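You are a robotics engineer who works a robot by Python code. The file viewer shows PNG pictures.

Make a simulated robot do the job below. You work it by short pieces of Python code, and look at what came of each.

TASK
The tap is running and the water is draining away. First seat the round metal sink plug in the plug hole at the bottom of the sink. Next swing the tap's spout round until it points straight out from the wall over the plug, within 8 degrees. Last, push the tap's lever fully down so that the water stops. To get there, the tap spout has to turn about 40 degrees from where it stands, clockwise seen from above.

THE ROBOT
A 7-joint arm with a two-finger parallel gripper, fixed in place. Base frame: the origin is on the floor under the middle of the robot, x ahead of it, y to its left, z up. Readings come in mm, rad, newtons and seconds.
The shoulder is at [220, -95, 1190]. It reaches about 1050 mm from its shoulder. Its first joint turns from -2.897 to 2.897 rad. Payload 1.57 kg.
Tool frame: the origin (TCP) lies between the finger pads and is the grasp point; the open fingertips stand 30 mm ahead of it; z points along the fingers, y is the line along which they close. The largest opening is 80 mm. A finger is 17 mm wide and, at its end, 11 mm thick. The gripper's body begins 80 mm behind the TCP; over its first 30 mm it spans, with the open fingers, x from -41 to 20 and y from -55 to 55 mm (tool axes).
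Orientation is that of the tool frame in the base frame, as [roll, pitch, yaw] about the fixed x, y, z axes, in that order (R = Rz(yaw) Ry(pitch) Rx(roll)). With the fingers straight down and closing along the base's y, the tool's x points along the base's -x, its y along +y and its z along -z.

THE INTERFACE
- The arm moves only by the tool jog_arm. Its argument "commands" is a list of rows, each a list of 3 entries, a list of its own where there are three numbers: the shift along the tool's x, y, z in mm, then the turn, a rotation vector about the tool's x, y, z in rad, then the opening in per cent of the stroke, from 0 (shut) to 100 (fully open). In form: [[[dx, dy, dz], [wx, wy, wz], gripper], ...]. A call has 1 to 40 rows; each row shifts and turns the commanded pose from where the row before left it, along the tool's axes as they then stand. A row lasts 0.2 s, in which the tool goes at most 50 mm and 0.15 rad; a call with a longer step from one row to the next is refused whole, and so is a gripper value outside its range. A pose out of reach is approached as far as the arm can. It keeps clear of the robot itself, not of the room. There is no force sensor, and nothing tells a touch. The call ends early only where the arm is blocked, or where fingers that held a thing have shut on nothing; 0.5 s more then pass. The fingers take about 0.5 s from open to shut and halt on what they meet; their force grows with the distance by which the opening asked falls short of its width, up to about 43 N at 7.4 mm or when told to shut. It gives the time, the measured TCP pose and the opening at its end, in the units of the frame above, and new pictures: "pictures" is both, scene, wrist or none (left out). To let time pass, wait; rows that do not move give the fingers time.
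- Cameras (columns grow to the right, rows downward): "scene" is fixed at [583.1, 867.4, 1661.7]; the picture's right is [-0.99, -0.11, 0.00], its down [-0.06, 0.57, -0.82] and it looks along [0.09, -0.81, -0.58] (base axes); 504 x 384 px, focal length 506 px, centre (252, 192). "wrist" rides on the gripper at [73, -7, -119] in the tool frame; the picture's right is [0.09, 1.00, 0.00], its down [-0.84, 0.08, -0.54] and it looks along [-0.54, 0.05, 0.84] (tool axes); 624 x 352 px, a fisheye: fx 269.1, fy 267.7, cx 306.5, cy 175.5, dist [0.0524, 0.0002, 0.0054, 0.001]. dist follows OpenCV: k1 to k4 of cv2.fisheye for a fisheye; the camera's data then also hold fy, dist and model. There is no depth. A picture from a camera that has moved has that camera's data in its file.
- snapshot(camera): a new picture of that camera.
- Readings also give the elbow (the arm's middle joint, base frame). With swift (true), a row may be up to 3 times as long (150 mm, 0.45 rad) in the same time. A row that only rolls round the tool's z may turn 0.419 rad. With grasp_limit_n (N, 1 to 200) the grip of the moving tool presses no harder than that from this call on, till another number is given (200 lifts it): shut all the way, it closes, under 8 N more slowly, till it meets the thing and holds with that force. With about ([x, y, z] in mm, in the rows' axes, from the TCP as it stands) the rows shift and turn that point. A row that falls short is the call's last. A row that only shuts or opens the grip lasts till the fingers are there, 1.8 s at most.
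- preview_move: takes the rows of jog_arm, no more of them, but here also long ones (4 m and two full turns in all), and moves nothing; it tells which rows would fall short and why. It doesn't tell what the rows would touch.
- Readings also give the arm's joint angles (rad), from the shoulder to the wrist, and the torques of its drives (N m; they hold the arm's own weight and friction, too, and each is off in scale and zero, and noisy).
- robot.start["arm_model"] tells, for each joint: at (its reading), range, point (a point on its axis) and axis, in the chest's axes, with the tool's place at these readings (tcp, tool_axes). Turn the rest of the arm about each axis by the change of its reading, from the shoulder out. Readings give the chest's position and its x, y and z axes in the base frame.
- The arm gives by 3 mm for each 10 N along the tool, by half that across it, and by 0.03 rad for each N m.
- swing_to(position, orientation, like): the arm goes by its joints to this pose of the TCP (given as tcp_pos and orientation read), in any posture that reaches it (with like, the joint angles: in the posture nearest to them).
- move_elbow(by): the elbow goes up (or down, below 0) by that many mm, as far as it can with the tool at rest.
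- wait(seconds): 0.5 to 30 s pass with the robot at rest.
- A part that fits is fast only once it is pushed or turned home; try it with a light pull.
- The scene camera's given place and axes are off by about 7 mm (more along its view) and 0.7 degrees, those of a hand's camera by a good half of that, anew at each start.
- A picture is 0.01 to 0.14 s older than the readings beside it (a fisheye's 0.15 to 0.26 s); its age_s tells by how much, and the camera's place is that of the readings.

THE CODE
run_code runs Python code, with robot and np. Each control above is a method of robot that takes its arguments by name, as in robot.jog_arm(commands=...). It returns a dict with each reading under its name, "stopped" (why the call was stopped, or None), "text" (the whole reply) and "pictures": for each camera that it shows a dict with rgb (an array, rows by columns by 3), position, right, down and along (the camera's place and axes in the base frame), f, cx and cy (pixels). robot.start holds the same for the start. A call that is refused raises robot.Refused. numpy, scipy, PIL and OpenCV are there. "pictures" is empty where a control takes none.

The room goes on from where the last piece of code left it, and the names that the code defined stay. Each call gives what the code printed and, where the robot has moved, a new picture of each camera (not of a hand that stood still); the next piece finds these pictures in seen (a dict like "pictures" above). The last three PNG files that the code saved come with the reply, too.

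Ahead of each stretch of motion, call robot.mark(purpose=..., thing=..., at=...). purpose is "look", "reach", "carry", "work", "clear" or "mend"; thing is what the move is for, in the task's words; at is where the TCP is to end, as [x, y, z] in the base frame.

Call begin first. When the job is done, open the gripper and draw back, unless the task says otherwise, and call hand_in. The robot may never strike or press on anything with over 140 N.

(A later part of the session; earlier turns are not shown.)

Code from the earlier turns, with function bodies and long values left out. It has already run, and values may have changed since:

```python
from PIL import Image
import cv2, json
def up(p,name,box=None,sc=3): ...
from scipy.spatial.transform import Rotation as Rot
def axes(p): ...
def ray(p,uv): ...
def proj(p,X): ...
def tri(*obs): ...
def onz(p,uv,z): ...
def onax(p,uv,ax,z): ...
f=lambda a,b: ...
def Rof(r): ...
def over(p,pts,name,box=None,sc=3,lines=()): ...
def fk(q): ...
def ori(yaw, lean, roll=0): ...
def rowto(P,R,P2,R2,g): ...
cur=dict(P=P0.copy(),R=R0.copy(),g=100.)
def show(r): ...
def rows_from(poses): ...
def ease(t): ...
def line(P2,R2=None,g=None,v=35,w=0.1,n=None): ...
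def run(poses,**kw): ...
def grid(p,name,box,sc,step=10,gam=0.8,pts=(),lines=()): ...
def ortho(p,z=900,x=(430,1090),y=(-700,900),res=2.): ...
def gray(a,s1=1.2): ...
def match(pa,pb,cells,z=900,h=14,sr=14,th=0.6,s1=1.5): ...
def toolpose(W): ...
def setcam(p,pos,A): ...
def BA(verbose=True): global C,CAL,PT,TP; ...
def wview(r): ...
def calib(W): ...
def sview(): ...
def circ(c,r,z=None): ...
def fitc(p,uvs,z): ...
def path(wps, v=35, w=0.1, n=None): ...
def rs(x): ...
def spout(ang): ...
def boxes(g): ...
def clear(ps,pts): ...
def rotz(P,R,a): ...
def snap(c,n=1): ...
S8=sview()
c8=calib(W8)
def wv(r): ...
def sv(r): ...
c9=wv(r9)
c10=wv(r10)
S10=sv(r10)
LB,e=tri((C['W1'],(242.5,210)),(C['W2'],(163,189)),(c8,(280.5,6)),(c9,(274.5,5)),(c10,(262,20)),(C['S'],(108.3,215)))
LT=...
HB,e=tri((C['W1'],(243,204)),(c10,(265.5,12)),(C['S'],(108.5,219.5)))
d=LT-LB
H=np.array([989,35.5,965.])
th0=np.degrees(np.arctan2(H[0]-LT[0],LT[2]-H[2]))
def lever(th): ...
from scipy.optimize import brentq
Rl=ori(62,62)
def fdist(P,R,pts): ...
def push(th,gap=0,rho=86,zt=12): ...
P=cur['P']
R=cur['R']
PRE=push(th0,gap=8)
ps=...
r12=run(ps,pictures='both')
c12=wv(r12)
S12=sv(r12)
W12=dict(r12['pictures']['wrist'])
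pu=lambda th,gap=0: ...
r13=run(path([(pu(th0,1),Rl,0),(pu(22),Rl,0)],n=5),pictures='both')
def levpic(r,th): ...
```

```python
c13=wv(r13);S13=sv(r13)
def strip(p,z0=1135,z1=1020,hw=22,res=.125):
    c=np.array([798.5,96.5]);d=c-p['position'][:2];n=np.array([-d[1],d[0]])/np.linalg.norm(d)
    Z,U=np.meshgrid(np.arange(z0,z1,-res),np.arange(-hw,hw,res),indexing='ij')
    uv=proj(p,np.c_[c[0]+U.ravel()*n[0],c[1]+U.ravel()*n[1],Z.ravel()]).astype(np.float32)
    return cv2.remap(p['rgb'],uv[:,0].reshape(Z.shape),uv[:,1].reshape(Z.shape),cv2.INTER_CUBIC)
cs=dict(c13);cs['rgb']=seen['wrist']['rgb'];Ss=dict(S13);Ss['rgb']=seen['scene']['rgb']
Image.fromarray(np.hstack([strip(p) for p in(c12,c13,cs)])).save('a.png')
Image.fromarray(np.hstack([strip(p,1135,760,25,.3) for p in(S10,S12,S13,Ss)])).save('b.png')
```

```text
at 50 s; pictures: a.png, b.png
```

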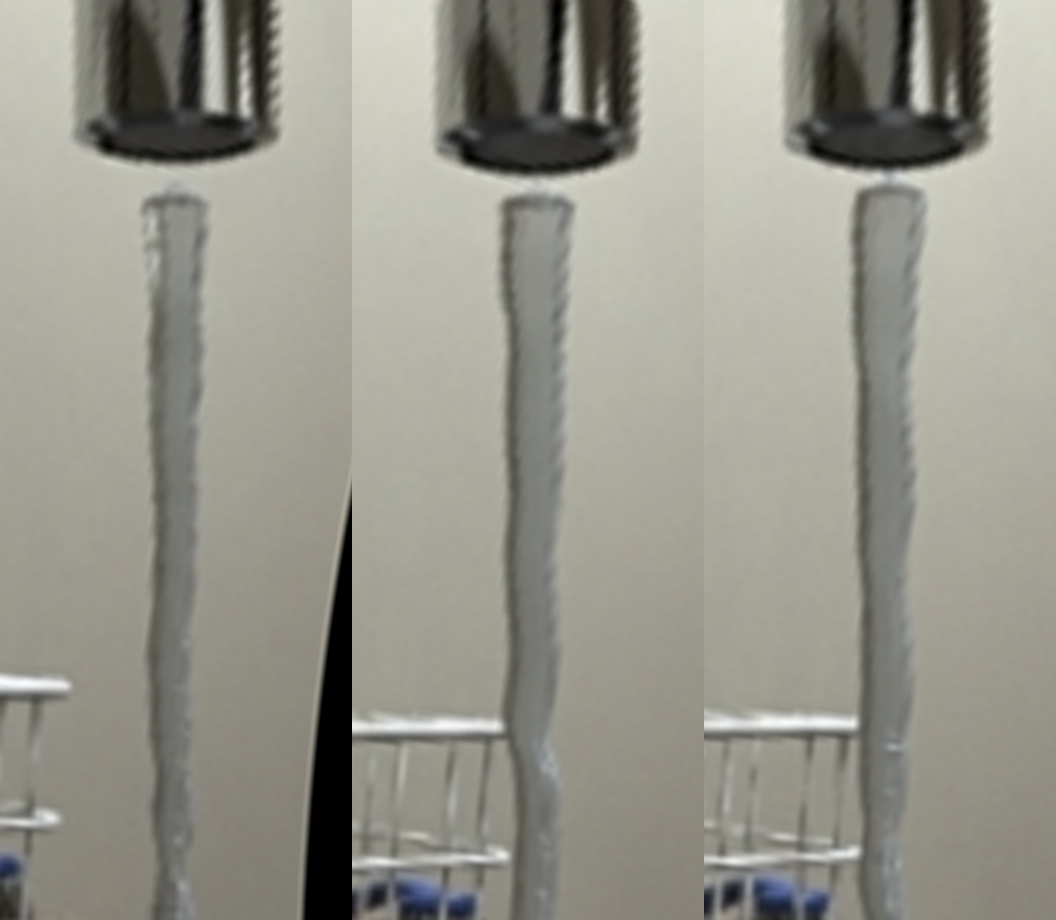

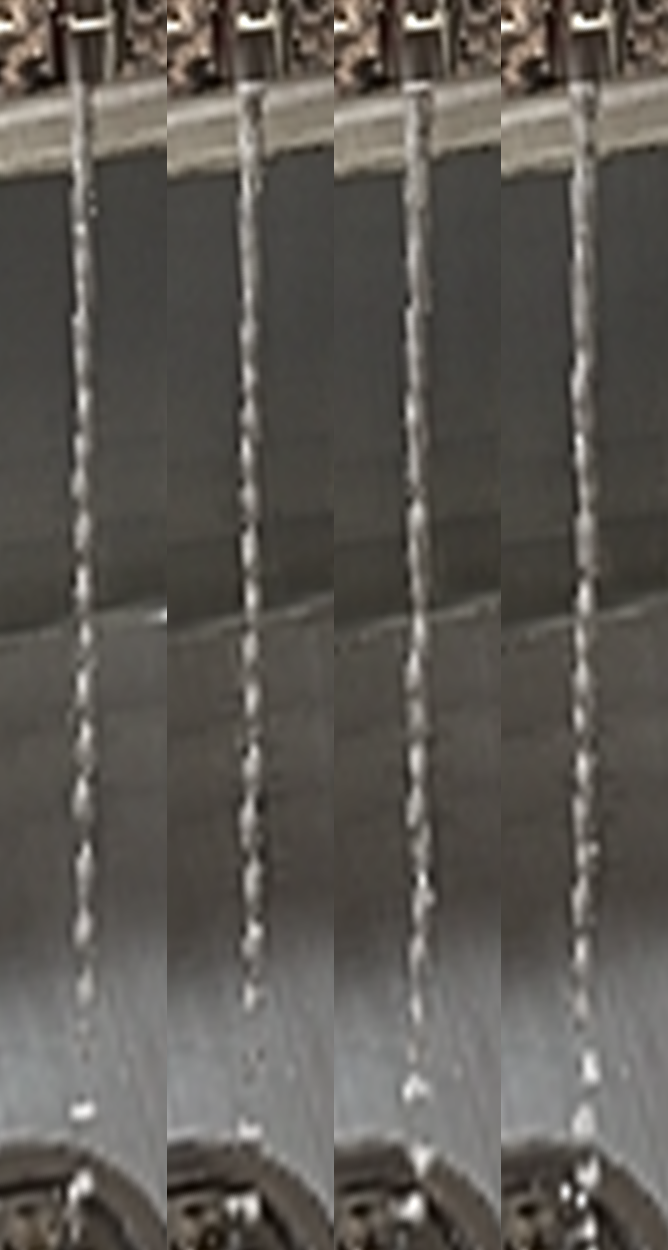

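```python
def back(th,gap=0,rho=82,zt=8):
    a=np.radians(th);u=np.array([-np.sin(a),0,np.cos(a)]);n=np.array([np.cos(a),0,np.sin(a)]);L=lever(th)
    f=lambda o:np.array([H[0],30,H[2]])+rho*u-o*n-zt*Rl[:,2]
    o=brentq(lambda o:fdist(f(o),Rl,L)[0]-gap,3,80);return f(o)
for th in (22,10,0,-2): print(th,back(th).round(1),fdist(back(th),Rl,lever(th))[1:])
P=cur['P'];B=back(22,8);z=Rl[:,2]
ps=path([(P-30*z+[3,0,0],Rl,0),((P+B)/2-38*z,Rl,0),(B-24*z,Rl,0),(B,Rl,0)],n=10)
dd=[round(fdist(p[0],Rl,lever(22))[0],1) for p in ps];print(dd,clear(ps,np.vstack(spout(0))))
assert min(dd[2:])>2 and all(8<fdist(back(t),Rl,lever(t))[2][2]<24 for t in(22,0))
robot.mark(purpose='mend',thing="tap's lever",at=B.tolist())
r14=run(ps)
robot.mark(purpose='work',thing="tap's lever",at=back(-2).tolist())
r15=run(path([(back(t),Rl,0) for t in(22,14,6,-2)],n=8),pictures='both')
levpic(r15,0)
```

```text
22 [ 936.5   23.8 1037.3] (68, array([-10.20683818, -16.19964929,  12.37732975]))
10 [ 952.2   23.8 1046.1] (71, array([ -9.24874904, -16.44361961,  12.84342791]))
0 [ 966.2   23.8 1050.8] (54, array([  8.27157793, -16.5       ,  23.27116021]))
-2 [ 968.5   23.8 1051.4] (54, array([  8.87048419, -16.48625525,  23.58132725]))
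[1.5, 4.2, 5.6, 2.8, 4.8, 8.4, 9.9, 10.3, 8.9, 8.0] {'f+': 49, 'f-': 53, 'body': 105, 'cam': 165, 'wrist': 136}
{'stopped': None, 'clock': 52.6, 'tcp_pos': [922.5, -4.5, 1041.6], 'orientation': [-3.131, 1.085, -2.071], 'gripper_width': 0.0, 'joint angles': [-0.293, 0.972, -0.621, 1.676, -0.796, -1.606, 1.234], 'joint torques': [-27.21, -28.56, 25.52, -8.46, 0.25, -4.43, -0.28], 'elbow': [585.2, -11.2, 1407.4]}
err [ -6.3 -28.3   7.4] [ 0.    -0.006 -0.021]
{'stopped': None, 'clock': 54.9, 'tcp_pos': [967.4, -0.1, 1055.5], 'orientation': [-3.131, 1.071, -2.076], 'gripper_width': 0.0, 'joint angles': [-0.279, 1.011, -0.632, 1.515, -0.829, -1.571, 1.347], 'joint torques': [-26.05, -39.08, 20.7, -7.81, 0.24, -8.02, -0.19], 'elbow': [597.2, -12.0, 1393.8]}
err [ -1.1 -23.9   4.1] [-0.012  0.001 -0.026]
at 55 s; pictures: scene, wrist, a.png, b.png
```

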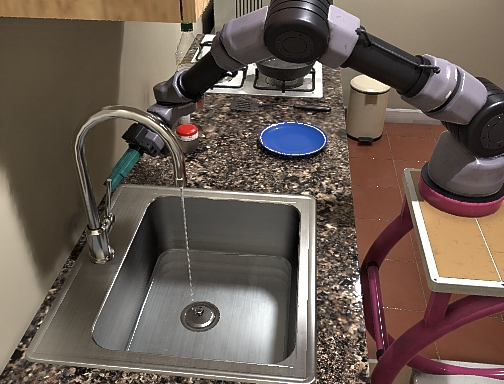

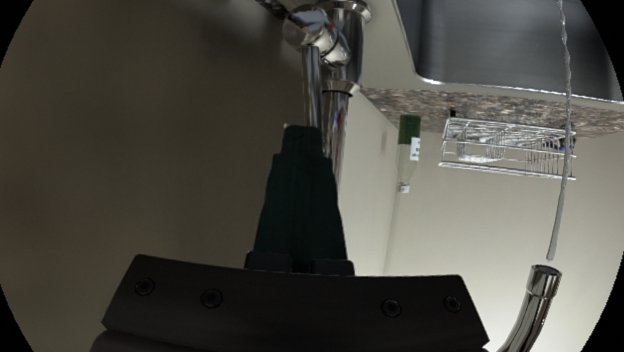

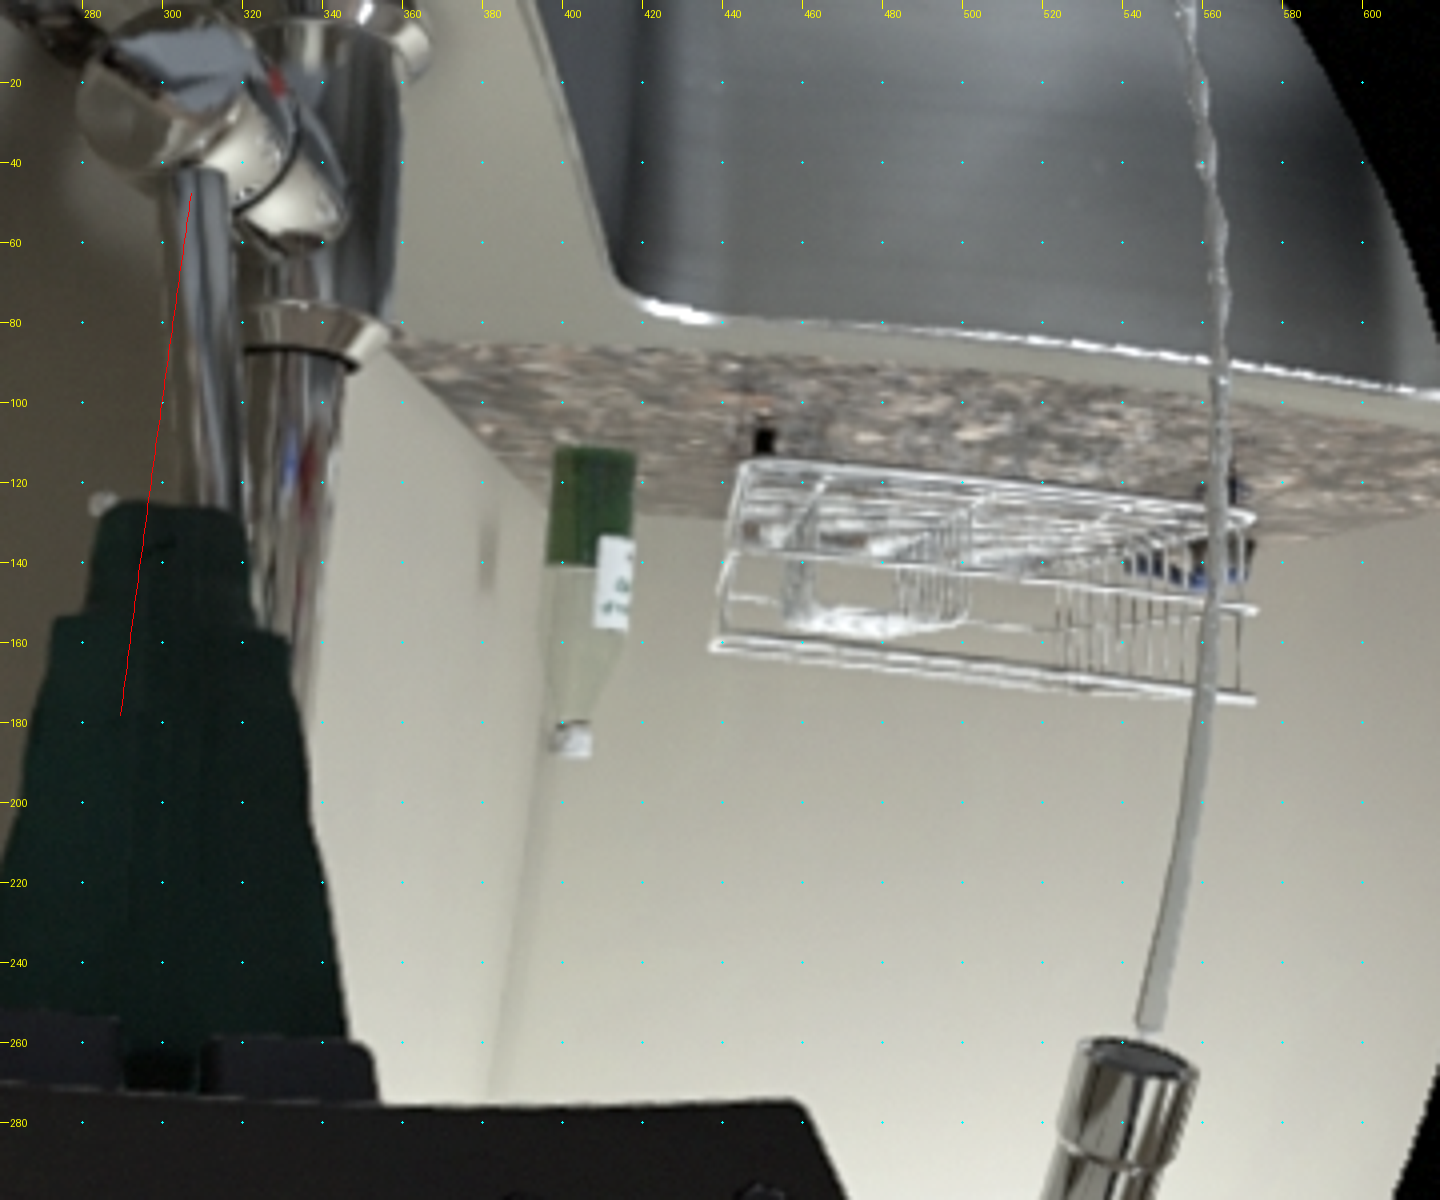

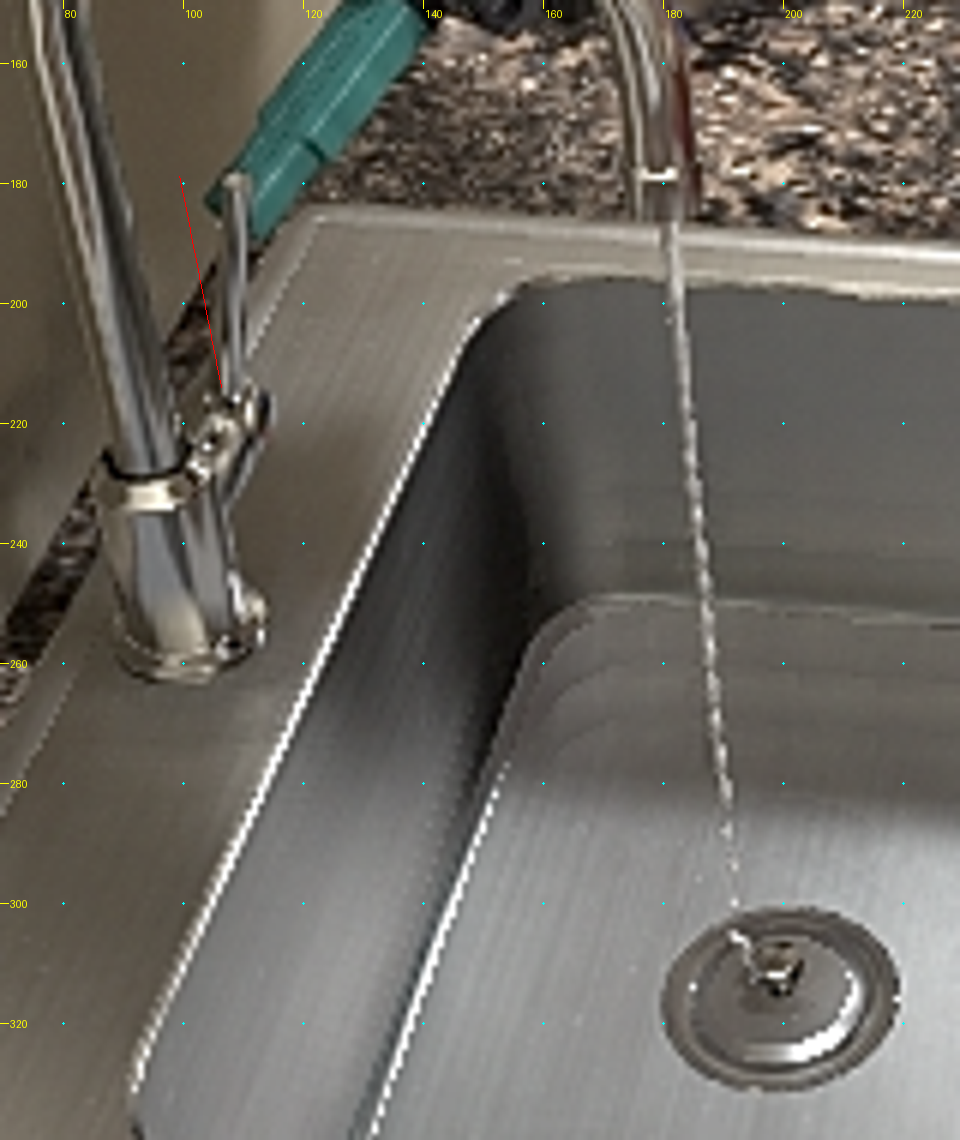

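```python
A=np.array(r15['tcp_pos']);T=A+[-10,-17,3]
robot.mark(purpose='mend',thing="tap's lever",at=T.tolist())
r16=run(path([(A+[0,-4,0],Rl,0),(T,Rl,0)],n=5),pictures='both')
levpic(r16,10)
```

```text
{'stopped': None, 'clock': 57.5, 'tcp_pos': [956.4, -16.8, 1057.0], 'orientation': [-3.141, 1.083, -2.06], 'gripper_width': 0.0, 'joint angles': [-0.234, 1.0, -0.611, 1.525, -0.85, -1.618, 1.342], 'joint torques': [1.31, -39.8, -8.44, -4.99, 0.6, -0.72, -0.23], 'elbow': [596.6, -27.4, 1398.0]}
err [-1.   0.3 -1.5] [ 0.001 -0.001 -0.001]
at 58 s; pictures: scene, wrist, a.png, b.png
```

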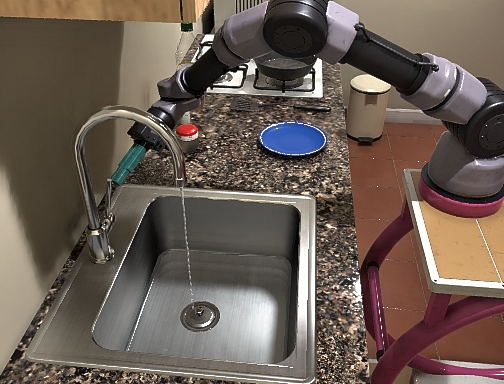

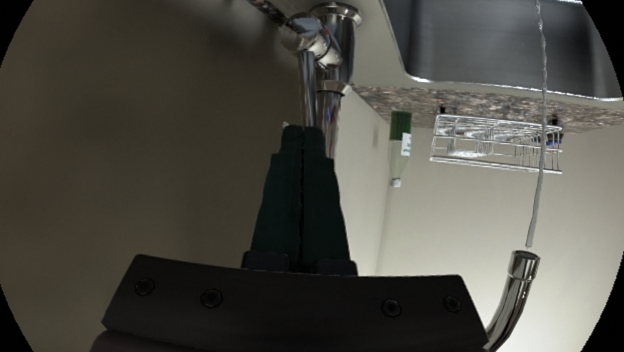

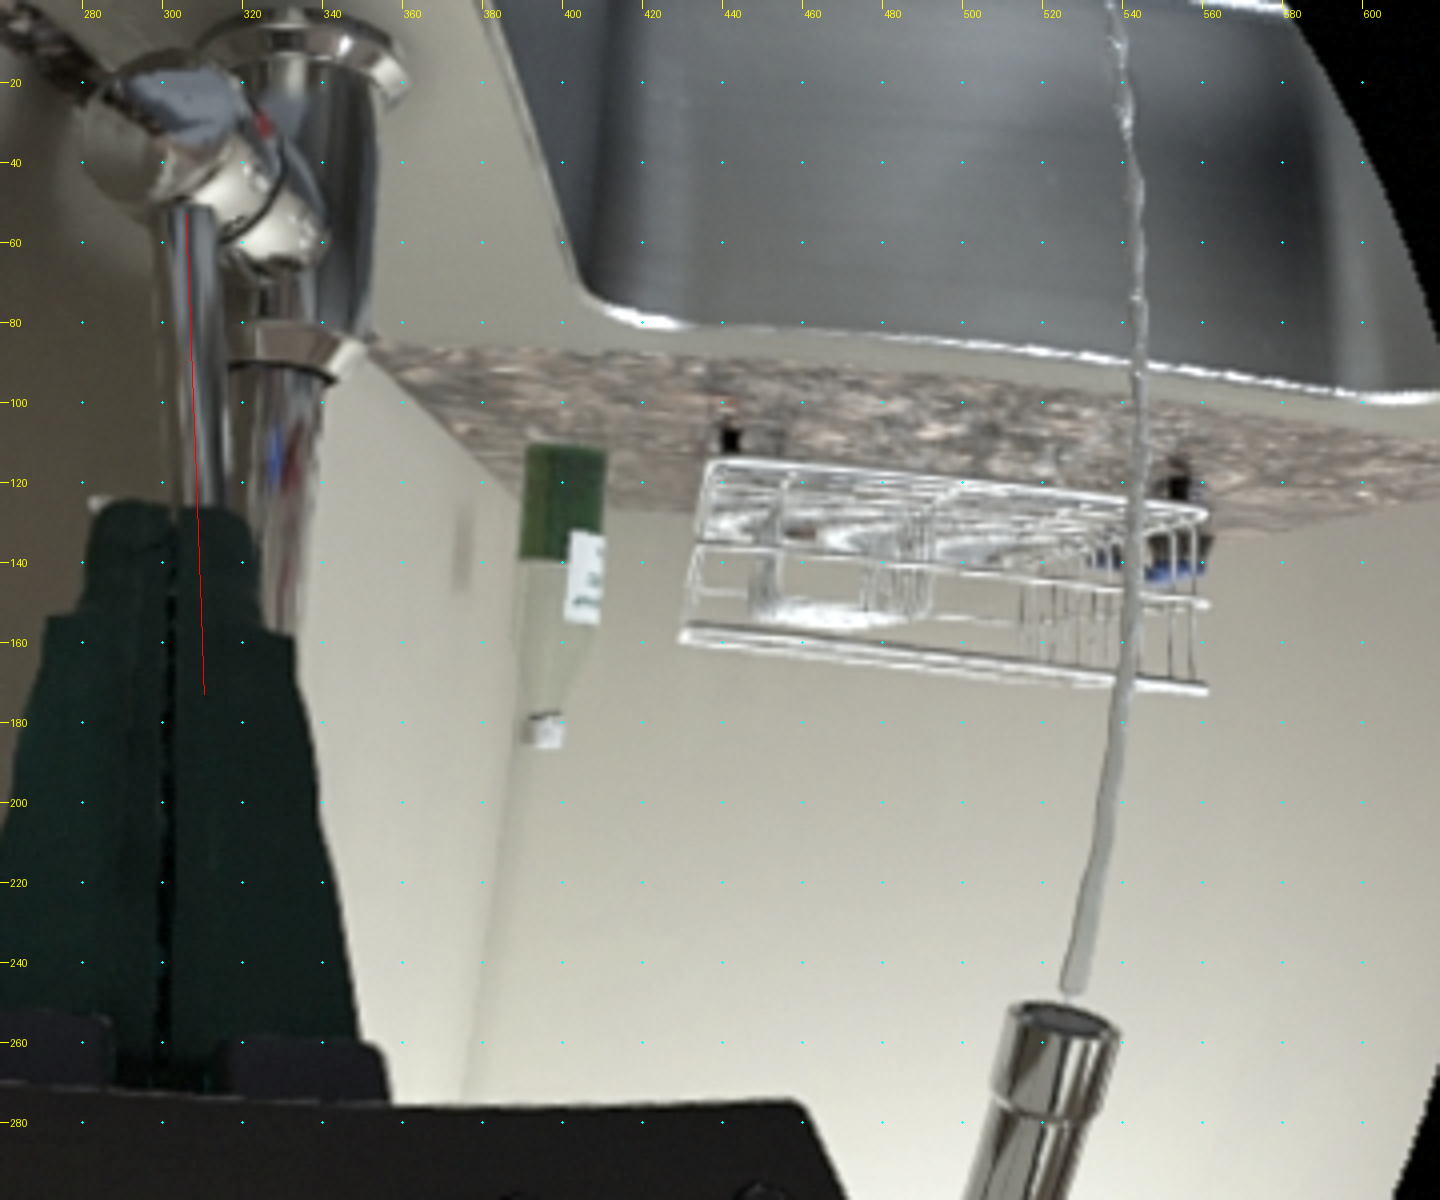

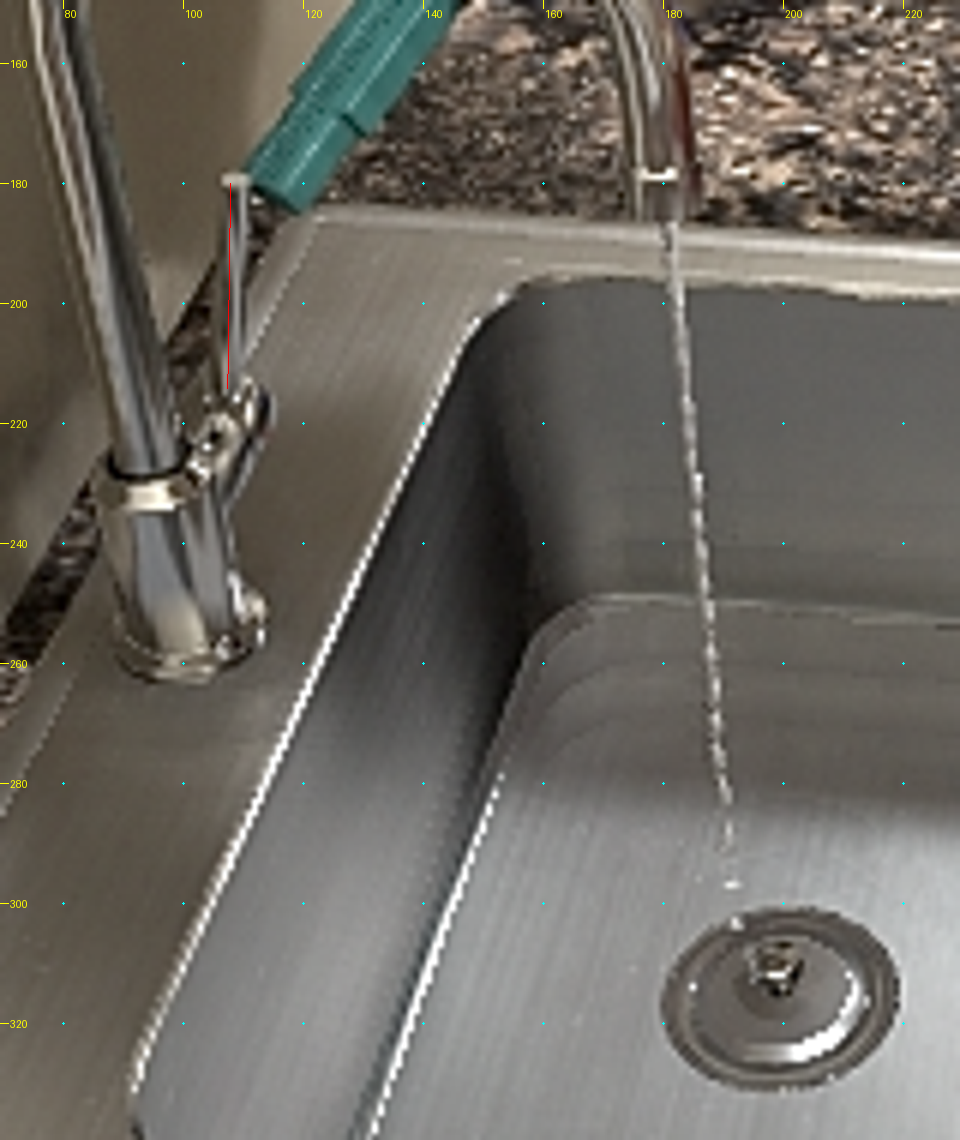

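```python
B=back(11,12);P=cur['P']
ps=path([(np.array([B[0]-4,-4,1052.]),Rl,0),(B,Rl,0)],n=6)
dd=[round(fdist(p[0],Rl,lever(11))[0],1) for p in ps];print(B,dd)
assert min(dd)>9
robot.mark(purpose='reach',thing="tap's lever",at=B.tolist())
r17=run(ps)
assert np.linalg.norm(np.array(r17['tcp_pos'])-B)<5
robot.mark(purpose='work',thing="tap's lever",at=back(-2.5).tolist())
r18=run(path([(back(t),Rl,0) for t in(11,4,-2.5)],n=7),pictures='both')
levpic(r18,0)
```

```text
[ 937.96960921   23.76322839 1043.01583267] [14.0, 15.9, 13.7, 9.7, 11.3, 12.0]
{'stopped': None, 'clock': 60.5, 'tcp_pos': [936.1, 23.4, 1042.2], 'orientation': [-3.141, 1.083, -2.06], 'gripper_width': 0.0, 'joint angles': [-0.314, 0.988, -0.611, 1.618, -0.805, -1.58, 1.269], 'joint torques': [1.6, -39.59, -8.64, -4.9, 0.55, -0.85, -0.27], 'elbow': [593.4, 2.5, 1402.4]}
err [-1.9 -0.4 -0.8] [ 0.001 -0.001 -0.001]
{'stopped': None, 'clock': 62.4, 'tcp_pos': [966.8, 24.9, 1048.8], 'orientation': [3.134, 1.08, -2.064], 'gripper_width': 0.0, 'joint angles': [-0.286, 1.021, -0.599, 1.497, -0.841, -1.557, 1.342], 'joint torques': [2.5, -43.99, -9.82, -6.28, 1.2, 0.39, -0.29], 'elbow': [598.5, -5.6, 1388.0]}
err [-2.3  1.1 -2.8] [-0.     0.004  0.002]
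at 63 s; pictures: scene, wrist, a.png, b.png
```

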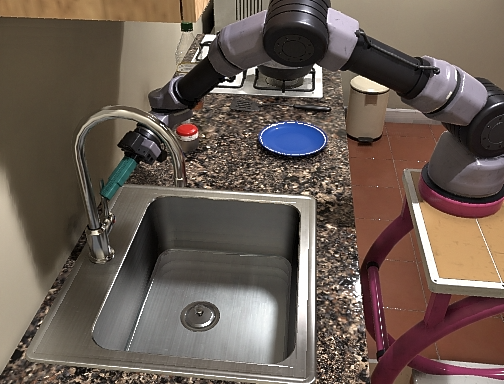

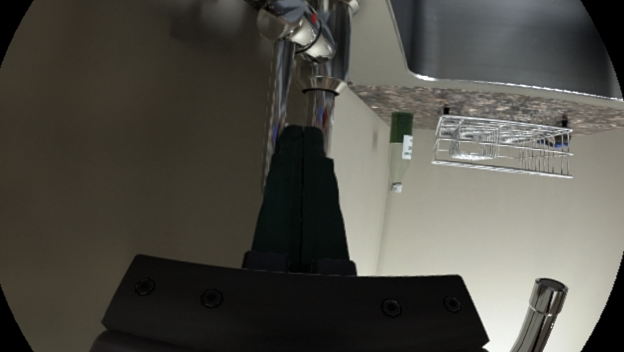

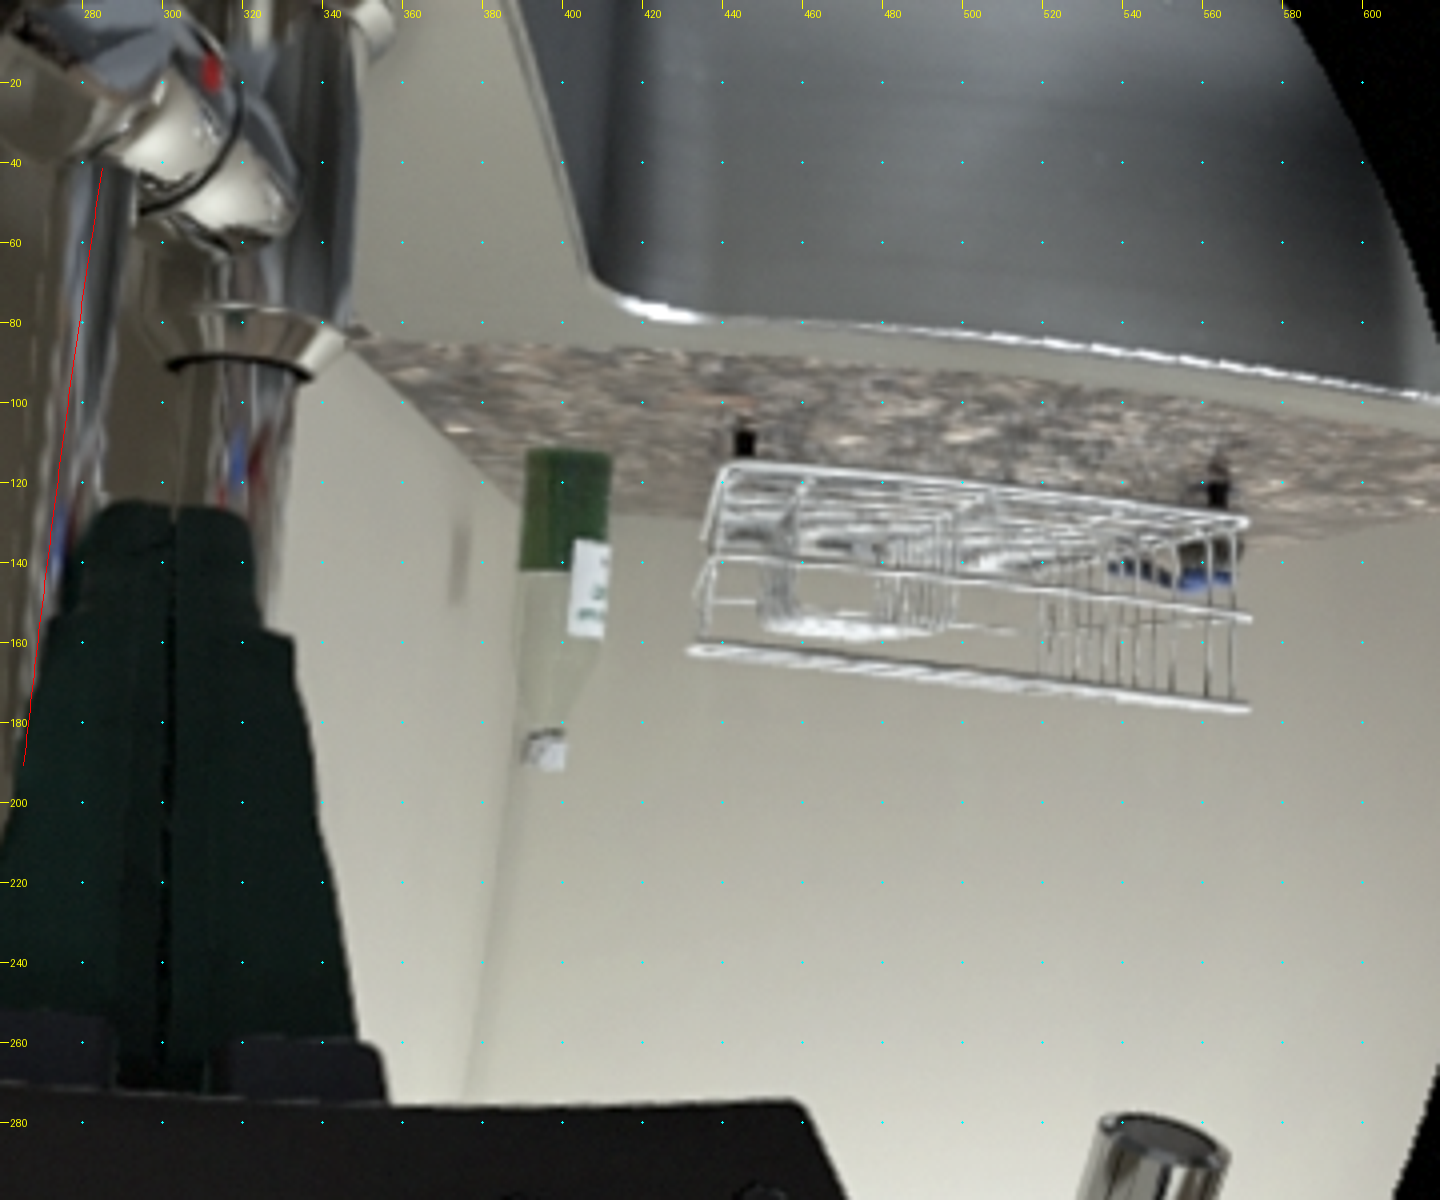

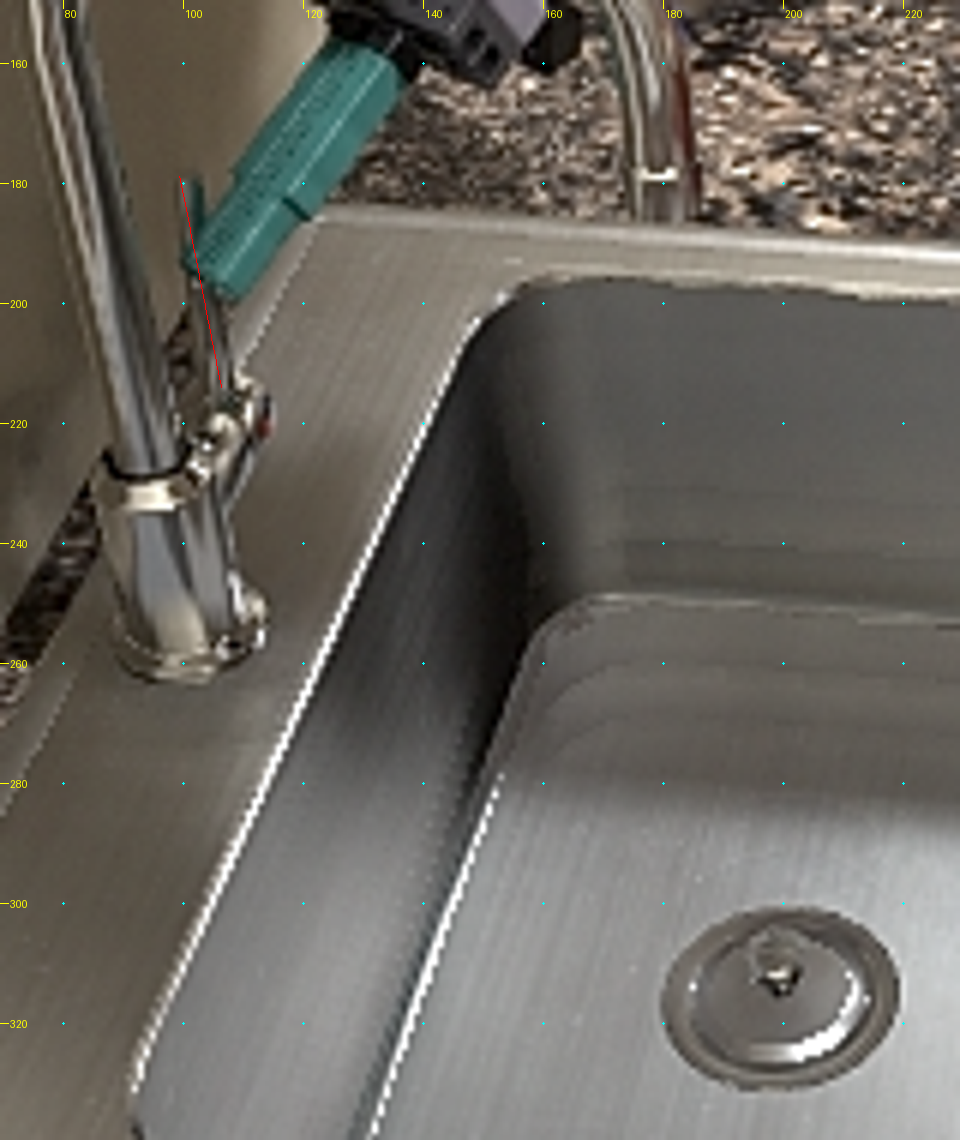

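```python
T=cur['P']+[3.5,0,0]
robot.mark(purpose='work',thing="tap's lever",at=T.tolist())
r19=run(line(T,n=2),pictures='both')
levpic(r19,0)
```

```text
{'stopped': None, 'clock': 63.2, 'tcp_pos': [968.7, 24.3, 1048.7], 'orientation': [3.132, 1.077, -2.064], 'gripper_width': 0.0, 'joint angles': [-0.283, 1.023, -0.597, 1.489, -0.846, -1.557, 1.349], 'joint torques': [1.02, -44.79, -9.3, -7.41, 1.98, 1.44, -0.26], 'elbow': [599.5, -9.5, 1386.5]}
err [-3.9  0.5 -2.9] [-0.002  0.006  0.004]
at 63 s; pictures: scene, wrist, a.png, b.png
```

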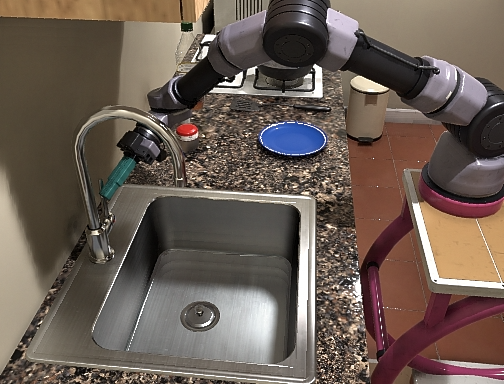

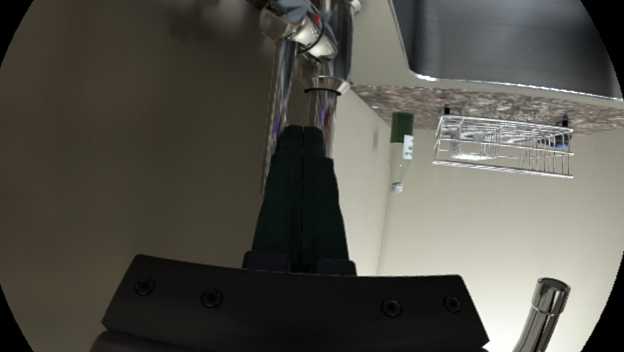

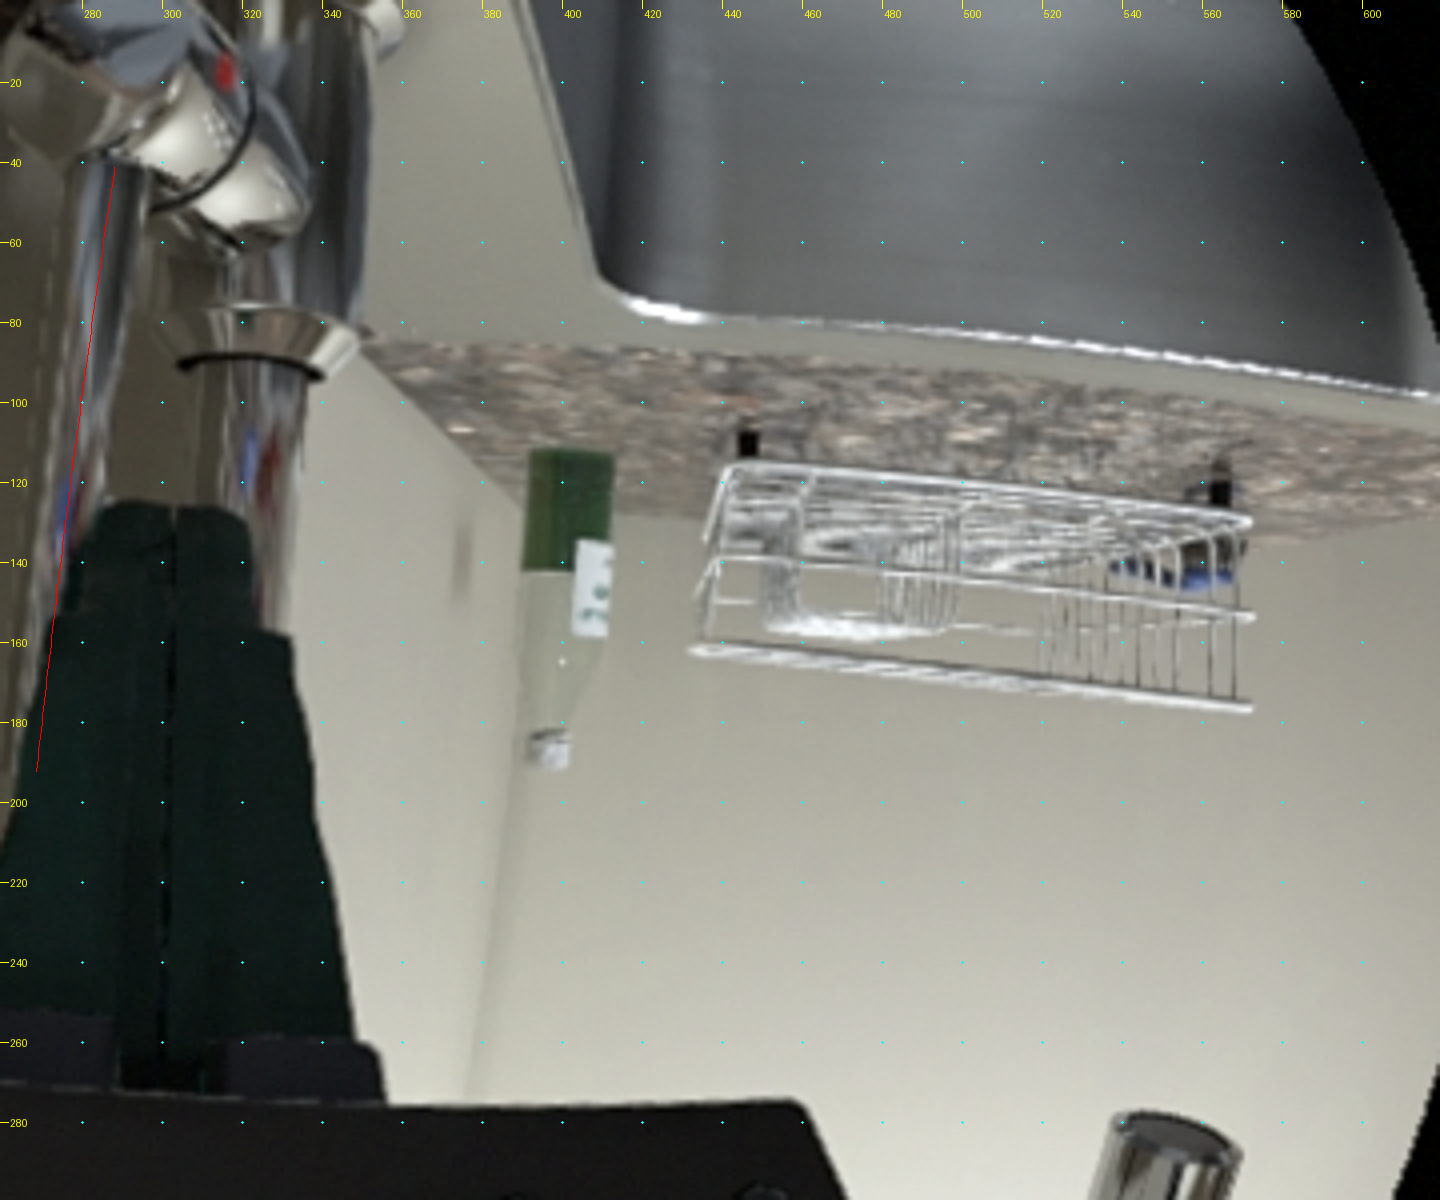

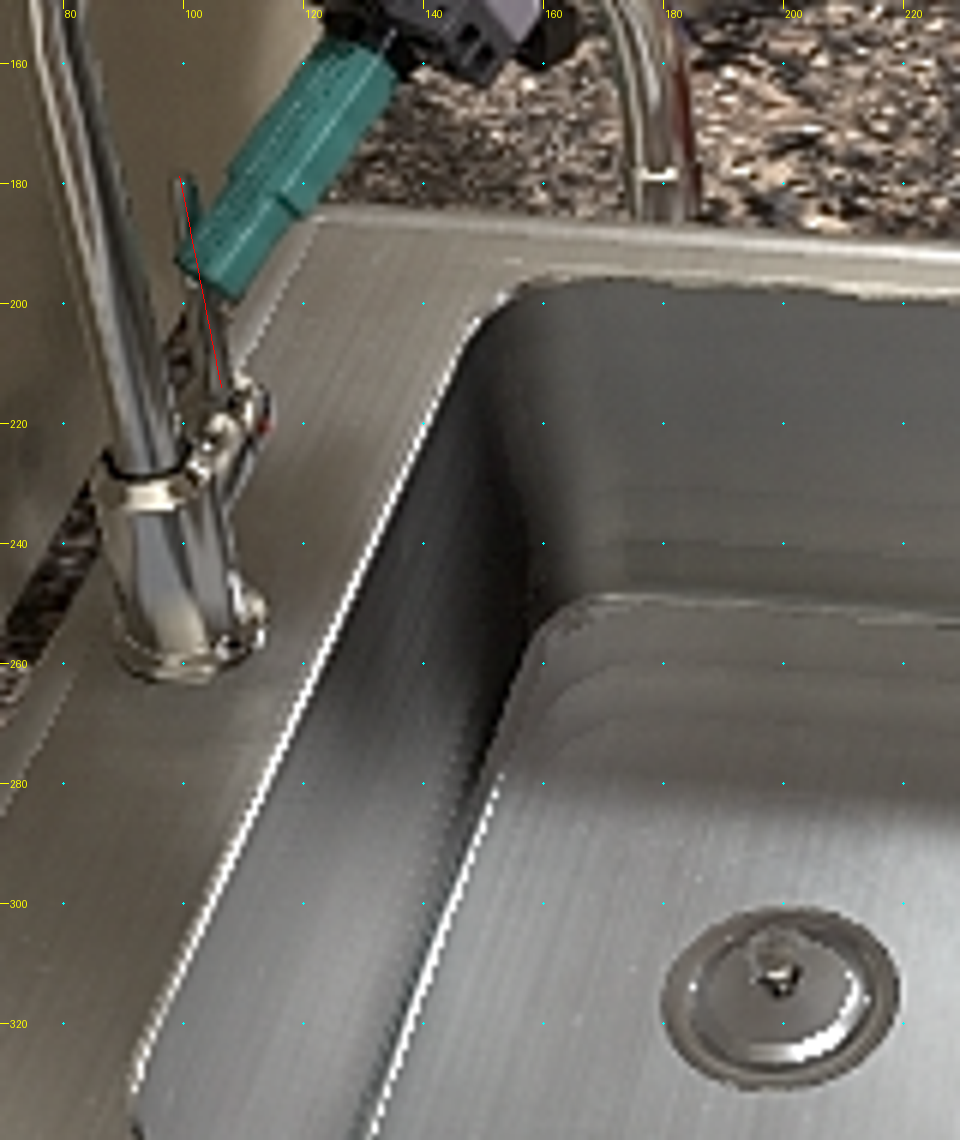

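```python
P=cur['P'];E=np.array([820,-90,1130.])
ps=path([(P+[-25,-6,2],Rl,0),(P+[-80,-55,35],Rl,0),(E,Rl,100)],v=32)
print(clear(ps[:-3],spout(0)[0]),clear(ps[-3:],spout(0)[0]))
robot.mark(purpose='clear',thing="tap's lever",at=E.tolist())
r20=run(ps,pictures='both')
c20=wv(r20);S20=sv(r20)
robot.wait(seconds=6);S21=sview()
grid(c20,'a.png',(160,0,520,300),4,step=20,lines=[lever(0),spout(0)[0]]);grid(S21,'b.png',(50,60,330,370),4,step=20,lines=[lever(0),spout(0)[0]])
Image.fromarray(np.vstack([p['rgb'][235:340,140:300] for p in(S8,sv(r19),S21)])).resize((800,1575),Image.BICUBIC).save('c.png')
```

```text
{'f+': 43, 'f-': 46, 'body': 119, 'cam': 174, 'wrist': 148} {'f+': 123, 'f-': 186, 'body': 198, 'cam': 258, 'wrist': 249}
{'stopped': None, 'clock': 66.5, 'tcp_pos': [819.5, -88.9, 1128.7], 'orientation': [-3.135, 1.086, -2.054], 'gripper_width': 79.6, 'joint angles': [-0.22, 0.728, -0.724, 1.93, -0.942, -1.787, 1.229], 'joint torques': [0.85, -32.35, -8.44, -4.27, 0.54, -0.55, -0.33], 'elbow': [530.9, -51.0, 1493.6]}
err [-0.5  1.1 -1.3] [ 0.002 -0.005 -0.   ]
at 73 s; pictures: scene, wrist, a.png, b.png, c.png
```

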